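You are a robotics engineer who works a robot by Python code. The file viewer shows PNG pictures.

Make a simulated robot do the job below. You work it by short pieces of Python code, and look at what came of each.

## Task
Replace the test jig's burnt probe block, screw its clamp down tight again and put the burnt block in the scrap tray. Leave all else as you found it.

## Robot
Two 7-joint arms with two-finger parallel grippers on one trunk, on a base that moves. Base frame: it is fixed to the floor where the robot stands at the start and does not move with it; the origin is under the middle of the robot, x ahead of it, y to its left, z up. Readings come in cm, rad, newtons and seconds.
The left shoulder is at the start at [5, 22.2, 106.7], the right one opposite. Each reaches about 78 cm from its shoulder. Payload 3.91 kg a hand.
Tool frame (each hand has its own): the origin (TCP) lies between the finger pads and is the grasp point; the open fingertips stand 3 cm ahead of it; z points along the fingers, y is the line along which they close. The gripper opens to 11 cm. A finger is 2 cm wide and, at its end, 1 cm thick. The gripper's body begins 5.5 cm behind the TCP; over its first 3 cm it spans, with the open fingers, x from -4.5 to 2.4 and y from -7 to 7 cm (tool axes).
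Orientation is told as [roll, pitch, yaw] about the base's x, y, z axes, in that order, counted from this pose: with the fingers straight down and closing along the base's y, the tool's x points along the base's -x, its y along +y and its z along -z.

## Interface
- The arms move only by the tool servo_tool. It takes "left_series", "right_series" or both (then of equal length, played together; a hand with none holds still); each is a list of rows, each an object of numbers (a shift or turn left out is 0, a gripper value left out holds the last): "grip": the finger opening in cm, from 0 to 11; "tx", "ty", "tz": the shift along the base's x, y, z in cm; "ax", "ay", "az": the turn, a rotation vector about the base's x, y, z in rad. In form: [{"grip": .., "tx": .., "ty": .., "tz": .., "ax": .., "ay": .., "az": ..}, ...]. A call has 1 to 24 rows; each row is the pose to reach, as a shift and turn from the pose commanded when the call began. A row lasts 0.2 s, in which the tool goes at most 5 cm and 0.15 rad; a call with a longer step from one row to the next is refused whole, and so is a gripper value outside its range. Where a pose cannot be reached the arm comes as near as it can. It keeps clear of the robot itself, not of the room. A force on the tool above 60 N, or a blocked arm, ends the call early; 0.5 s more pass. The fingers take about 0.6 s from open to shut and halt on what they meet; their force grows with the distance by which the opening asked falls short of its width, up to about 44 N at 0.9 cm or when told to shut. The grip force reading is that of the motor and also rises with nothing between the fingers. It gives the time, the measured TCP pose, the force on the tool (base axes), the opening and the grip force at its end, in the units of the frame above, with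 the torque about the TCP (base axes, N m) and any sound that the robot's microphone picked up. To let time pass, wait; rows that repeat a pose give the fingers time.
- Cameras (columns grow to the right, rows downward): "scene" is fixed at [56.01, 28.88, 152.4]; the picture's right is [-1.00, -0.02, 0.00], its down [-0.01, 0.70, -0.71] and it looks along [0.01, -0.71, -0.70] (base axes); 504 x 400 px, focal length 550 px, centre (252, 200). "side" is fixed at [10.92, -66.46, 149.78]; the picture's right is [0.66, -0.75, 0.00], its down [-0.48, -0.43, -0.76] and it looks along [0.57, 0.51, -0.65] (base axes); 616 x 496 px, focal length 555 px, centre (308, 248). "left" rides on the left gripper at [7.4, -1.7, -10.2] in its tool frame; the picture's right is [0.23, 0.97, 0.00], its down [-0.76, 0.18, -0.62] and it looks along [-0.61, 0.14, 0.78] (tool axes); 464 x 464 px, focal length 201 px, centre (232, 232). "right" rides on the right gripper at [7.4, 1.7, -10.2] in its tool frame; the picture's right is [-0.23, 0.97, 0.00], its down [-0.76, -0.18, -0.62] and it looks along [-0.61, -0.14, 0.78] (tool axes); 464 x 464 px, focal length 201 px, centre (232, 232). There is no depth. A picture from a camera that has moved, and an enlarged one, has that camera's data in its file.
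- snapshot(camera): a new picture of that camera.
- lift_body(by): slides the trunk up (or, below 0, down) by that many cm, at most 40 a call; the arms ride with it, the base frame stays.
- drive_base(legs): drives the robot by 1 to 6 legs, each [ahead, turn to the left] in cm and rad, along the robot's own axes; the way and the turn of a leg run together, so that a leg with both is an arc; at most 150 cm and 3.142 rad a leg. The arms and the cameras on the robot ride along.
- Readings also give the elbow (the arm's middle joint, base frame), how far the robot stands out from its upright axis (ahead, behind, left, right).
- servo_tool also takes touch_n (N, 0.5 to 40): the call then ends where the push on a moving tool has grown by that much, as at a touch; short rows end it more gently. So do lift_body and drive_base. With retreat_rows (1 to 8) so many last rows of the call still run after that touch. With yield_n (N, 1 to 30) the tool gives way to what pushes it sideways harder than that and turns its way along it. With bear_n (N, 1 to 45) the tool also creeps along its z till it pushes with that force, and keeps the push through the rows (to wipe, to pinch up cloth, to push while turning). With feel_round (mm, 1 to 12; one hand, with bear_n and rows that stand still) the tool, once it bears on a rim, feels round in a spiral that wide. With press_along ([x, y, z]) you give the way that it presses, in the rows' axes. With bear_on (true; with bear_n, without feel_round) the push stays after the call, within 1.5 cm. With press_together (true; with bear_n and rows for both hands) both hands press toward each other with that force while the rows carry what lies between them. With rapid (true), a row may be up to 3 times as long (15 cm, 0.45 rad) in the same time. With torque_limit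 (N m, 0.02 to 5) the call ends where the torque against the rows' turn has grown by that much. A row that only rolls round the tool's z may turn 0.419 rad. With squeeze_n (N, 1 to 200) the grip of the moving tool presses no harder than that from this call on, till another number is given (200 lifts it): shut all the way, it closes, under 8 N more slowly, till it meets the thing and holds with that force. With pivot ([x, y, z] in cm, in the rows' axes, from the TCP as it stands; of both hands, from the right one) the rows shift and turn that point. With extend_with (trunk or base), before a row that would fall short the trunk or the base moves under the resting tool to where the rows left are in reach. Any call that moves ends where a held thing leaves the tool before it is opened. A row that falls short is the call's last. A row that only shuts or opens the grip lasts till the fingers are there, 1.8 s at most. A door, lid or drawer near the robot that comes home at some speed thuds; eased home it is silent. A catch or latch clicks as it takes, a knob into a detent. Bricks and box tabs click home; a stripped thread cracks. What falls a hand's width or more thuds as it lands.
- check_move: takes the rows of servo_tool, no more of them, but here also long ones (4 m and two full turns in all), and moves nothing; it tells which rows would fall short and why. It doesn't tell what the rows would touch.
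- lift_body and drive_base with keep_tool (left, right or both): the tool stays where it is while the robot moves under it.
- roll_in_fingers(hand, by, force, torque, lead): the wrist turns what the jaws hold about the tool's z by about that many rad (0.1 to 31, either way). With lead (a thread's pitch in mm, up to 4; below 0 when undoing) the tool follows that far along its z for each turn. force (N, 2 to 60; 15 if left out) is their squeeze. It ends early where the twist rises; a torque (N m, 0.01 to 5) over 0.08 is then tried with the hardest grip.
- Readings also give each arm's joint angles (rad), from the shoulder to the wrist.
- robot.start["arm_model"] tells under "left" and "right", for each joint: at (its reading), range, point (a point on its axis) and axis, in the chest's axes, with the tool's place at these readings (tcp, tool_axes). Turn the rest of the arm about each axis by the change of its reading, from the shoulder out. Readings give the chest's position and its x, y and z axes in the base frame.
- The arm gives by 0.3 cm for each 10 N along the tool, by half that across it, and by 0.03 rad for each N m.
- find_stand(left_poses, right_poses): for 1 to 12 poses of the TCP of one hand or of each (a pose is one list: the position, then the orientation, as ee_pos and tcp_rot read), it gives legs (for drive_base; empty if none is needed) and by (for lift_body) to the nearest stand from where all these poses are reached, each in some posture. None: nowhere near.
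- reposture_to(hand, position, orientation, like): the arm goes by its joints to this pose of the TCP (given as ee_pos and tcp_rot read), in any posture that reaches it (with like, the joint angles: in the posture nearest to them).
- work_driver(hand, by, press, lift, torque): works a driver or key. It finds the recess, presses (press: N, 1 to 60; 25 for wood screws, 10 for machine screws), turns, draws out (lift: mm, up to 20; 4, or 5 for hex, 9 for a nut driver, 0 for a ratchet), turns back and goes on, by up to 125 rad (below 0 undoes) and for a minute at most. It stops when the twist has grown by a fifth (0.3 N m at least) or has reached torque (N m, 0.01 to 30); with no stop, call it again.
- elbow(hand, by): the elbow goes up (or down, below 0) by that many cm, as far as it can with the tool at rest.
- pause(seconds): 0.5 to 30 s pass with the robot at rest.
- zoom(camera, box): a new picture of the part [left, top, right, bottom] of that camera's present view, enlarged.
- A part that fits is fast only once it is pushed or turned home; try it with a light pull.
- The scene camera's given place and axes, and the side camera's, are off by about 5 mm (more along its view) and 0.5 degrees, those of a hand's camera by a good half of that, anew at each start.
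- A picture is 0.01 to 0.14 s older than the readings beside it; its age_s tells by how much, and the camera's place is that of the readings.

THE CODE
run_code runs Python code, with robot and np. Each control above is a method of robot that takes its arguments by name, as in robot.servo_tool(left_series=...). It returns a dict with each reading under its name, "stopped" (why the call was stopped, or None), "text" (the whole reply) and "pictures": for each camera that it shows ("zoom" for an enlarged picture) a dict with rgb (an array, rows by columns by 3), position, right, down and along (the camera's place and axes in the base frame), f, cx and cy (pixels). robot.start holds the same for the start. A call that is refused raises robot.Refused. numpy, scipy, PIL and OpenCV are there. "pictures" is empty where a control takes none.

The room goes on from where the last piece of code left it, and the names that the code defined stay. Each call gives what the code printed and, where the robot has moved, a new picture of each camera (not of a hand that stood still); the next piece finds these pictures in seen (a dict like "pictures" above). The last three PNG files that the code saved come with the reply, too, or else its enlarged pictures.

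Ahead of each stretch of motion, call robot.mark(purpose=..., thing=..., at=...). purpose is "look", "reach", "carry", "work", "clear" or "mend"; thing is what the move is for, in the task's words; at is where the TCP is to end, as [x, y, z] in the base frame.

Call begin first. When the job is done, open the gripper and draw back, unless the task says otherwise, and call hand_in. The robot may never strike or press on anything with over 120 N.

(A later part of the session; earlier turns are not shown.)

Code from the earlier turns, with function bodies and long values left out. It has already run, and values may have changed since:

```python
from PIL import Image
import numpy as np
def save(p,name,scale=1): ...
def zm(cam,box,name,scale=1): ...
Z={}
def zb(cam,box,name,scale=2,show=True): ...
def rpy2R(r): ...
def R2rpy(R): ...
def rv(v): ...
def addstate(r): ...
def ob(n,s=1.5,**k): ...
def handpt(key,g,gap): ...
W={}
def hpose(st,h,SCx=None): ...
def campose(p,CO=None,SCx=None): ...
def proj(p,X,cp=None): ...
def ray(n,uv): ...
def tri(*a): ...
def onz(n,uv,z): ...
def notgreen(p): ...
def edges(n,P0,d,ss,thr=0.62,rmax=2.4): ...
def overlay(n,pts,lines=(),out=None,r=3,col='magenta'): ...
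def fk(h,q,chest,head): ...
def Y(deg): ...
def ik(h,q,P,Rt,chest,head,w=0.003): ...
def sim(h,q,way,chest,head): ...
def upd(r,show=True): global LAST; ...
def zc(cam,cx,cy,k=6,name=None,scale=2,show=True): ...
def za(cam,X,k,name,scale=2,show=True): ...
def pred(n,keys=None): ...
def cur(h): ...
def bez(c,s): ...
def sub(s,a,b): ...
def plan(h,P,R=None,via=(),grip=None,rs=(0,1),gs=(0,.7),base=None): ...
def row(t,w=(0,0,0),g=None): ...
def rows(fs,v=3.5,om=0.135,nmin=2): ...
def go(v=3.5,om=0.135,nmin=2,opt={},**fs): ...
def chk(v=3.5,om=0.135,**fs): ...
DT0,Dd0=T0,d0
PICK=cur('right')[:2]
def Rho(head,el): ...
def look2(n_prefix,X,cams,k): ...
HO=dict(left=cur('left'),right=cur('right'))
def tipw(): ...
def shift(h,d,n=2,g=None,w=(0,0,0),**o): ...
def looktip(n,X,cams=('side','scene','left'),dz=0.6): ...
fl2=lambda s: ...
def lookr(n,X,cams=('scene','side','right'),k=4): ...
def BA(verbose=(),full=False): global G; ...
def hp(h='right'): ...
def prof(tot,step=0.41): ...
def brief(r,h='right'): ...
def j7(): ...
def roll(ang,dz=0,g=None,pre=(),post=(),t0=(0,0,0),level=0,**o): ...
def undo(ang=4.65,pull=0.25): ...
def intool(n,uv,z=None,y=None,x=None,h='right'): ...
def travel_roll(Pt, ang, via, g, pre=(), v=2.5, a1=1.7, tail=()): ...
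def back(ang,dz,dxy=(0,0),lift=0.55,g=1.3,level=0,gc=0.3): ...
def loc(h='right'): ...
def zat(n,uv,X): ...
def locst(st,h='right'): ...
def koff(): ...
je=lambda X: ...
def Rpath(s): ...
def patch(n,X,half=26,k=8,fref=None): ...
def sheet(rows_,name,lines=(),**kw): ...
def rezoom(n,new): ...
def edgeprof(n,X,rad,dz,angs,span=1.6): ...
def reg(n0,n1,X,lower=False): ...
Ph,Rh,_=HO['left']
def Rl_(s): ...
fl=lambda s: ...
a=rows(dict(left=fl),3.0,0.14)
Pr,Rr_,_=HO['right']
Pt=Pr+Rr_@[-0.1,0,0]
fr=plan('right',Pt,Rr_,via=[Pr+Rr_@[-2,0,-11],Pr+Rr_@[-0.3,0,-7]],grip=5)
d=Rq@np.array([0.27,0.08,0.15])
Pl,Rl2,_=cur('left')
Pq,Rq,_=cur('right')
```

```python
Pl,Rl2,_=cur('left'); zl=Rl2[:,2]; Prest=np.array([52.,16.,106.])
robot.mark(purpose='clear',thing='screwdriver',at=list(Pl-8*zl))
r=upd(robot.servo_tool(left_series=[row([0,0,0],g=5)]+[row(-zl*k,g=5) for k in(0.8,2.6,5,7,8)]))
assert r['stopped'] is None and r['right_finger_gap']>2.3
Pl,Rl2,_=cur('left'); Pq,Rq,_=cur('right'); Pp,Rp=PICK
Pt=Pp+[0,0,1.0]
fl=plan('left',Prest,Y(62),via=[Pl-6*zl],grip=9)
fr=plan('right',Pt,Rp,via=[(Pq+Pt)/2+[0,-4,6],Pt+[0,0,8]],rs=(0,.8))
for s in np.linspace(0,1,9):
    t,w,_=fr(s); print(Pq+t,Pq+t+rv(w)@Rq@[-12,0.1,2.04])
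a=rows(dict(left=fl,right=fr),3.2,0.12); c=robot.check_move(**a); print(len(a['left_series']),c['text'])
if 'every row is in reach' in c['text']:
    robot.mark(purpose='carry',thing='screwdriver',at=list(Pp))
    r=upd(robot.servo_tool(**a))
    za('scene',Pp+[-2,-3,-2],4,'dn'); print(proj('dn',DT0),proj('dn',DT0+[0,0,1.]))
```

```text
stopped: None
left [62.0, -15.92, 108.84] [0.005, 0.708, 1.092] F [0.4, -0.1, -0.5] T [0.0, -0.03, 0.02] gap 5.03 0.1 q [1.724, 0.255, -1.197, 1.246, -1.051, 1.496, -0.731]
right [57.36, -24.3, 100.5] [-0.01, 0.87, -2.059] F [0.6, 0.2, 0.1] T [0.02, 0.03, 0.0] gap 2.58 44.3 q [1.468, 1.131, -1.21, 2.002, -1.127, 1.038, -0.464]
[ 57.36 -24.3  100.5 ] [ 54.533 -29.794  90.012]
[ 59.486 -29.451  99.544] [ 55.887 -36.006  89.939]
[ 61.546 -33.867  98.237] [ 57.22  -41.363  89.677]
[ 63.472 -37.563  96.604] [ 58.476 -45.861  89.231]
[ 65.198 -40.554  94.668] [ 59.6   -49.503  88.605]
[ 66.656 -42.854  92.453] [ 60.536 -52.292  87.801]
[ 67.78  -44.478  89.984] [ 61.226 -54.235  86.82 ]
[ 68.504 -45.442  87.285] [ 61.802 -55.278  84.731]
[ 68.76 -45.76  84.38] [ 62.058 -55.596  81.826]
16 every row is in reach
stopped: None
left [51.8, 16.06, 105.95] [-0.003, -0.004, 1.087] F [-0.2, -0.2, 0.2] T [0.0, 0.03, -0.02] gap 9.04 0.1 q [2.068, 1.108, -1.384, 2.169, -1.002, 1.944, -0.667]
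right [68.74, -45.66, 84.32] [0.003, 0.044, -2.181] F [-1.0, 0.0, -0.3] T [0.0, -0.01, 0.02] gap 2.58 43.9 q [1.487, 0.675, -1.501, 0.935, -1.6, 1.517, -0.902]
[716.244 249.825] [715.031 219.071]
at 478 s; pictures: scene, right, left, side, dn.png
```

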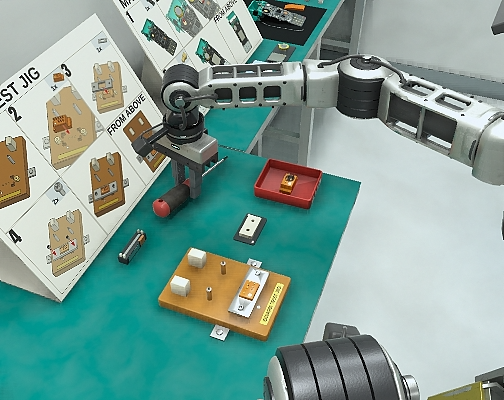

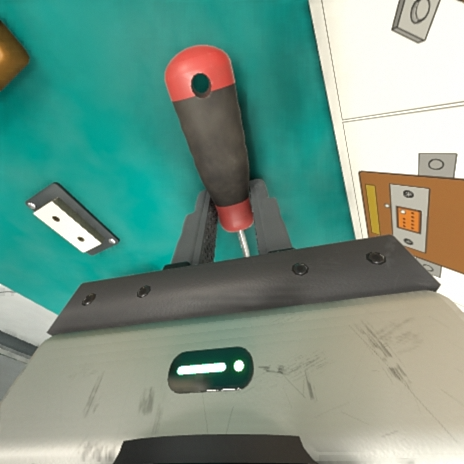

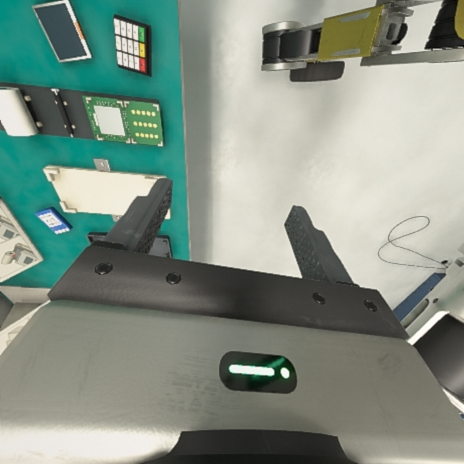

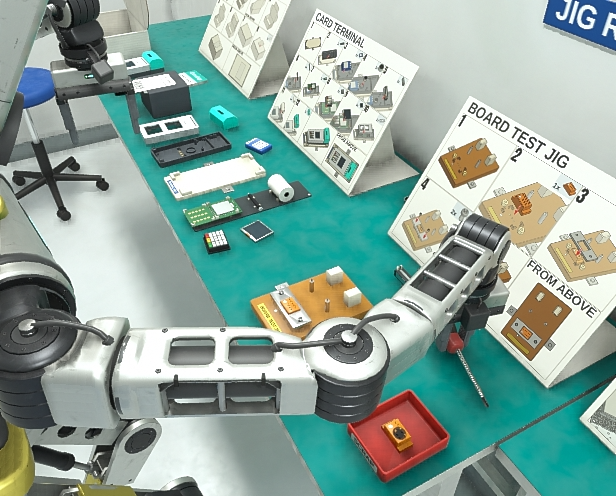

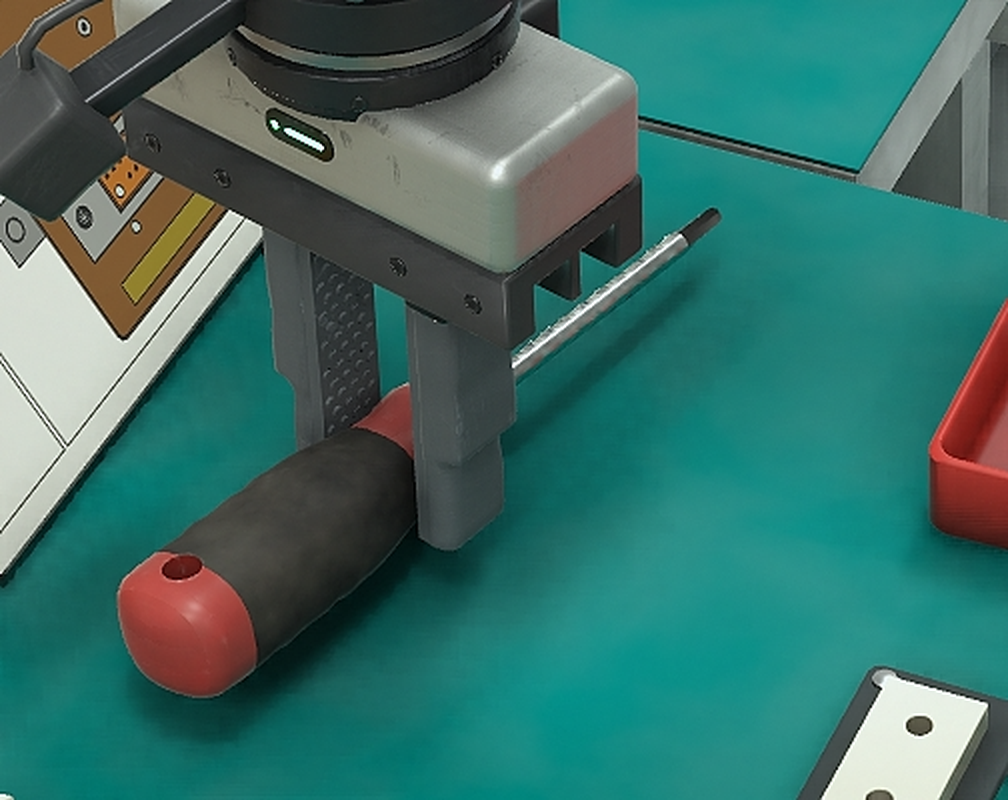

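```python
r=upd(robot.servo_tool(right_series=[row([0,0,-k]) for k in(0.3,0.55,0.75,0.88,0.97,1.03)],touch_n=3))
```

```text
stopped: None
left [51.82, 16.03, 105.95] [-0.001, -0.004, 1.087] F [-0.5, 0.2, -0.4] T [-0.03, 0.02, 0.02] gap 9.04 0.1 q [2.068, 1.108, -1.384, 2.168, -1.002, 1.944, -0.667]
right [68.71, -45.83, 83.31] [0.001, 0.044, -2.181] F [0.8, -1.2, 0.3] T [-0.01, 0.04, 0.03] gap 2.58 43.9 q [1.47, 0.67, -1.503, 0.925, -1.604, 1.499, -0.908]
at 479 s; pictures: scene, right, side
```

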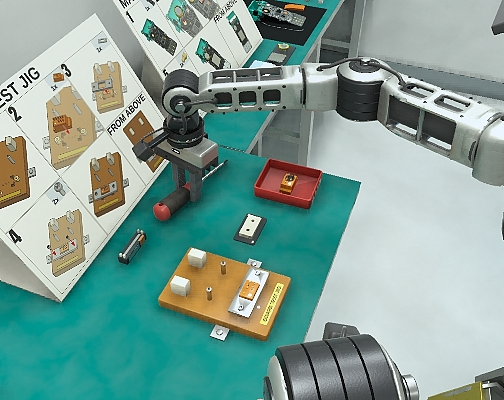

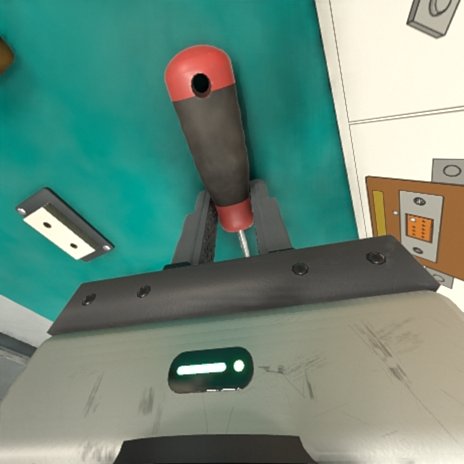

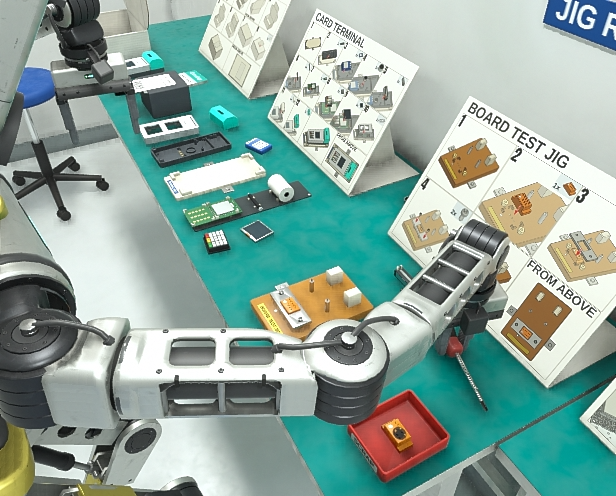

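```python
Pend=np.array([48.,-42.,104.])
robot.mark(purpose='clear',thing='screwdriver',at=list(Pend))
r=upd(robot.servo_tool(right_series=[row([0,0,-.05],g=2.5),row([0,0,-.05],g=3.0),row([0,0,-.05],g=3.6),row([0,0,0.3],g=5),row([0,0,1.4],g=5),row([0,0,3],g=5),row([0,0,4.5],g=5)]))
assert r['stopped'] is None
Pq,Rq,_=cur('right')
fr=plan('right',Pend,Y(-118),via=[Pq+[-1,0,12]],grip=9,gs=(.2,.8))
a=rows(dict(right=fr),3.5,0.12); c=robot.check_move(**a); print(c['text'])
if 'every row is in reach' in c['text']: r=upd(robot.servo_tool(**a))
for cam,n in(('side','S0'),('scene','C0')):
    s=robot.snapshot(camera=cam)['pictures'][cam]
    im=np.hstack([np.asarray(Z[n]['rgb']),np.asarray(s['rgb'])]).astype(np.uint8)
    Image.fromarray(im).resize((int(im.shape[1]*1.5),int(im.shape[0]*1.5)),Image.LANCZOS).save('fin_'+cam+'.png')
```

```text
stopped: None
left [51.81, 16.04, 105.95] [-0.001, -0.004, 1.087] F [-0.3, 0.0, -0.5] T [0.01, 0.0, 0.02] gap 9.04 0.0 q [2.068, 1.108, -1.384, 2.168, -1.002, 1.944, -0.665]
right [68.71, -45.74, 87.8] [0.003, 0.046, -2.182] F [0.3, 0.5, -0.1] T [0.0, 0.01, 0.01] gap 4.99 0.1 q [1.546, 0.679, -1.485, 0.942, -1.593, 1.587, -0.895]
every row is in reach
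stopped: None
left [51.81, 16.05, 105.95] [-0.001, -0.004, 1.087] F [-0.2, 0.2, -0.4] T [0.0, 0.03, 0.01] gap 9.04 0.0 q [2.07, 1.107, -1.384, 2.168, -1.0, 1.944, -0.665]
right [47.91, -41.88, 103.94] [0.002, -0.001, -2.058] F [0.0, 0.2, 0.8] T [0.0, 0.01, 0.01] gap 9.01 0.0 q [1.953, 1.213, -1.438, 1.871, -1.281, 1.993, -0.552]
at 484 s; pictures: scene, right, side, fin_side.png, fin_scene.png
```

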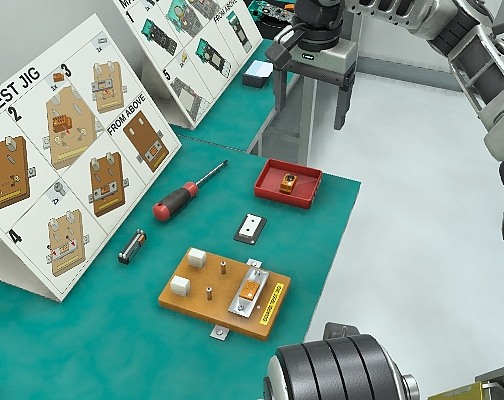

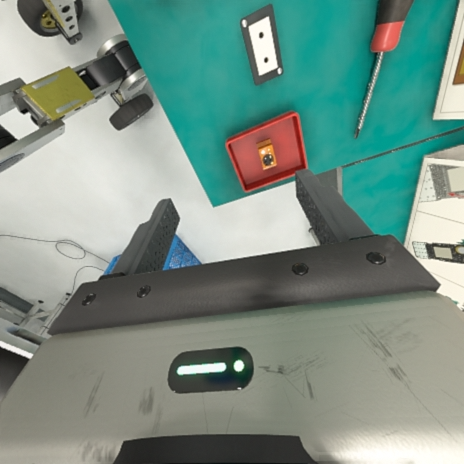

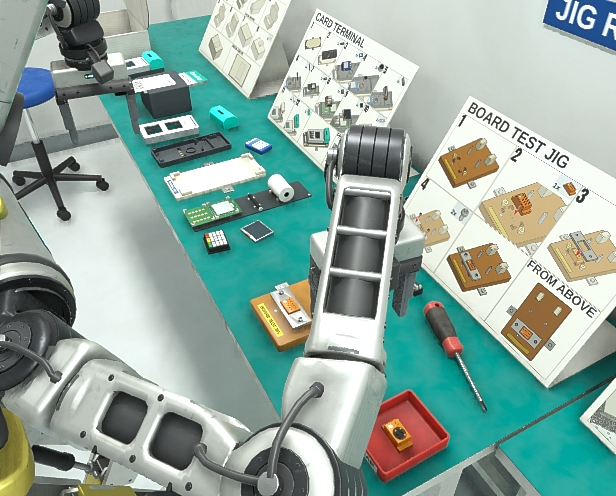

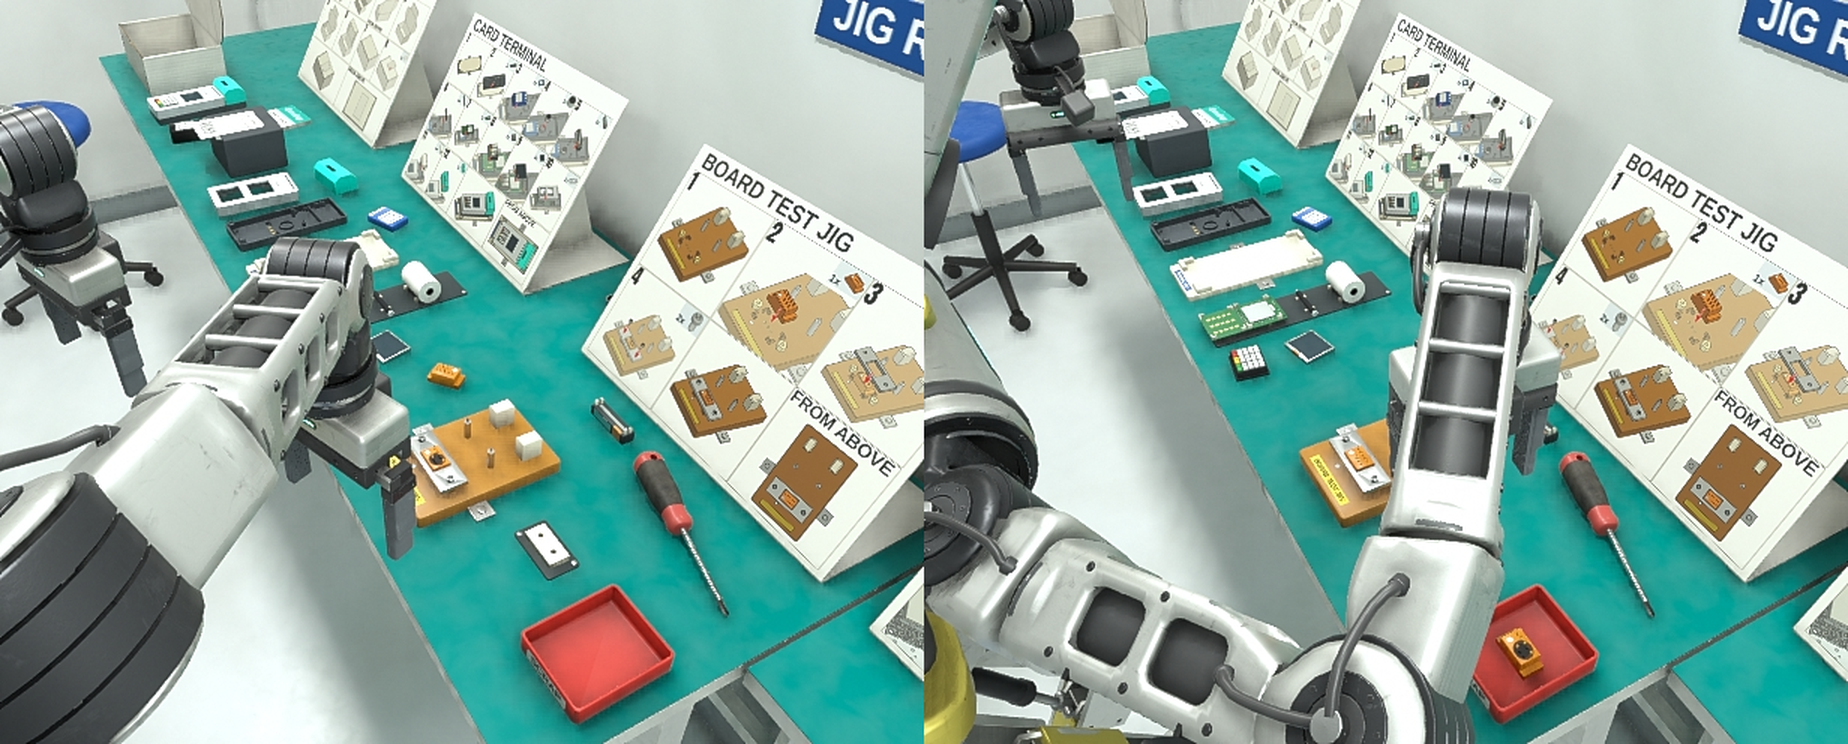

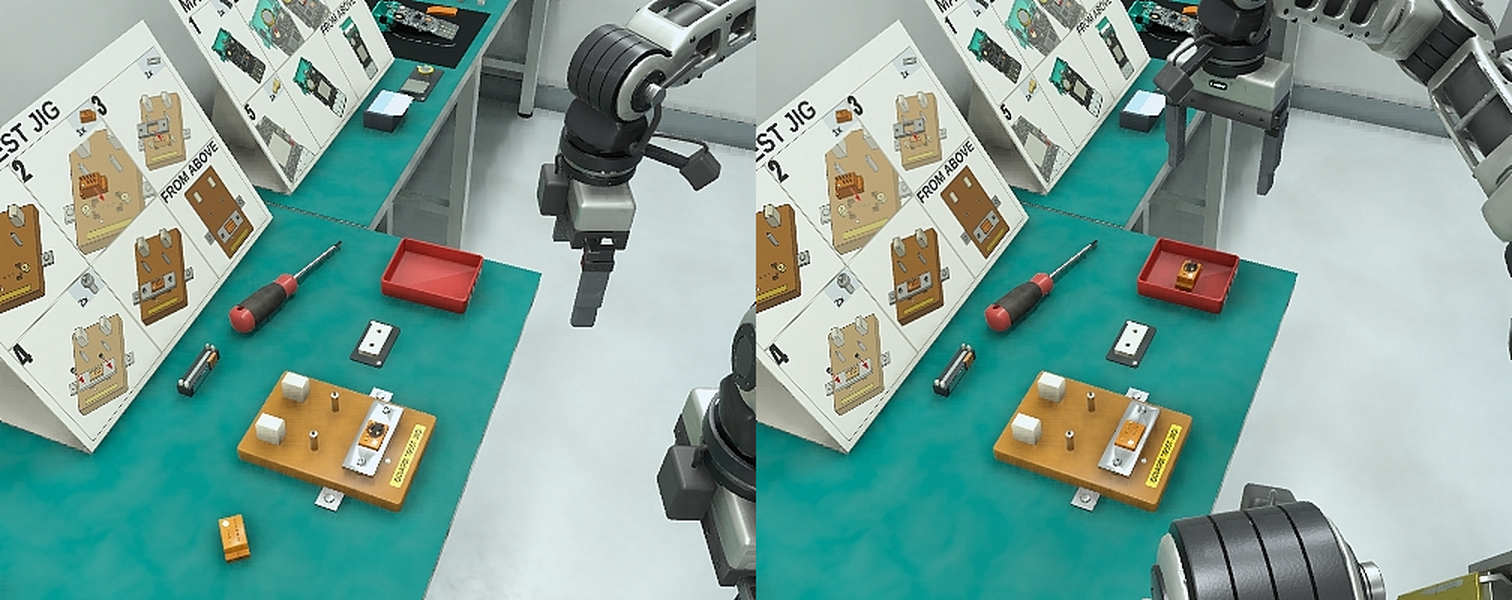

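```python
rezoom('c_jig','c_jig_n'); rezoom('c_tray','c_tray_n')
im=np.hstack([np.asarray(Z[n]['rgb']) for n in('c_jig','c_jig_n','c_tray_n')]).astype(np.uint8)
Image.fromarray(im).resize((int(im.shape[1]*1.25),int(im.shape[0]*1.25)),Image.LANCZOS).save('fin.png')
print(reg('c_jig','c_jig_n',W['A']),reg('c_jig','c_jig_n',W['B']))
```

```text
c_jig [209.79 258.01 294.21 325.01] (3280.6, 252.0, -346.3) (3280.6, 252.0, -346.3)
c_tray [237.6 145.  338.4 225. ] (2747.5, 72.0, 275.0) (2747.5, 72.0, 275.0)
(np.float64(0.737), np.float64(-0.1), np.float64(0.36), 'rad deeper', np.float64(1.22)) (np.float64(0.755), np.float64(-0.0), np.float64(0.4), 'rad deeper', np.float64(1.33))
at 484 s; pictures: fin.png
```

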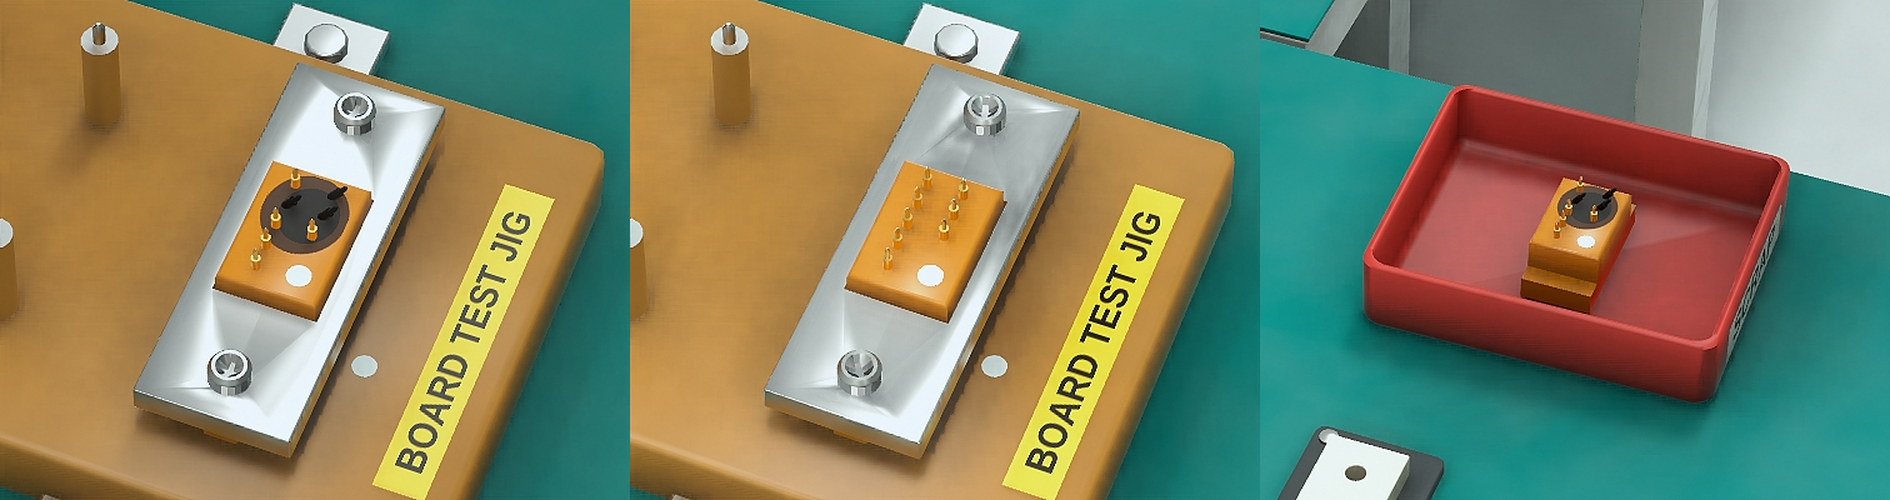

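Request:
hand_in()

```text
Handed in.
```

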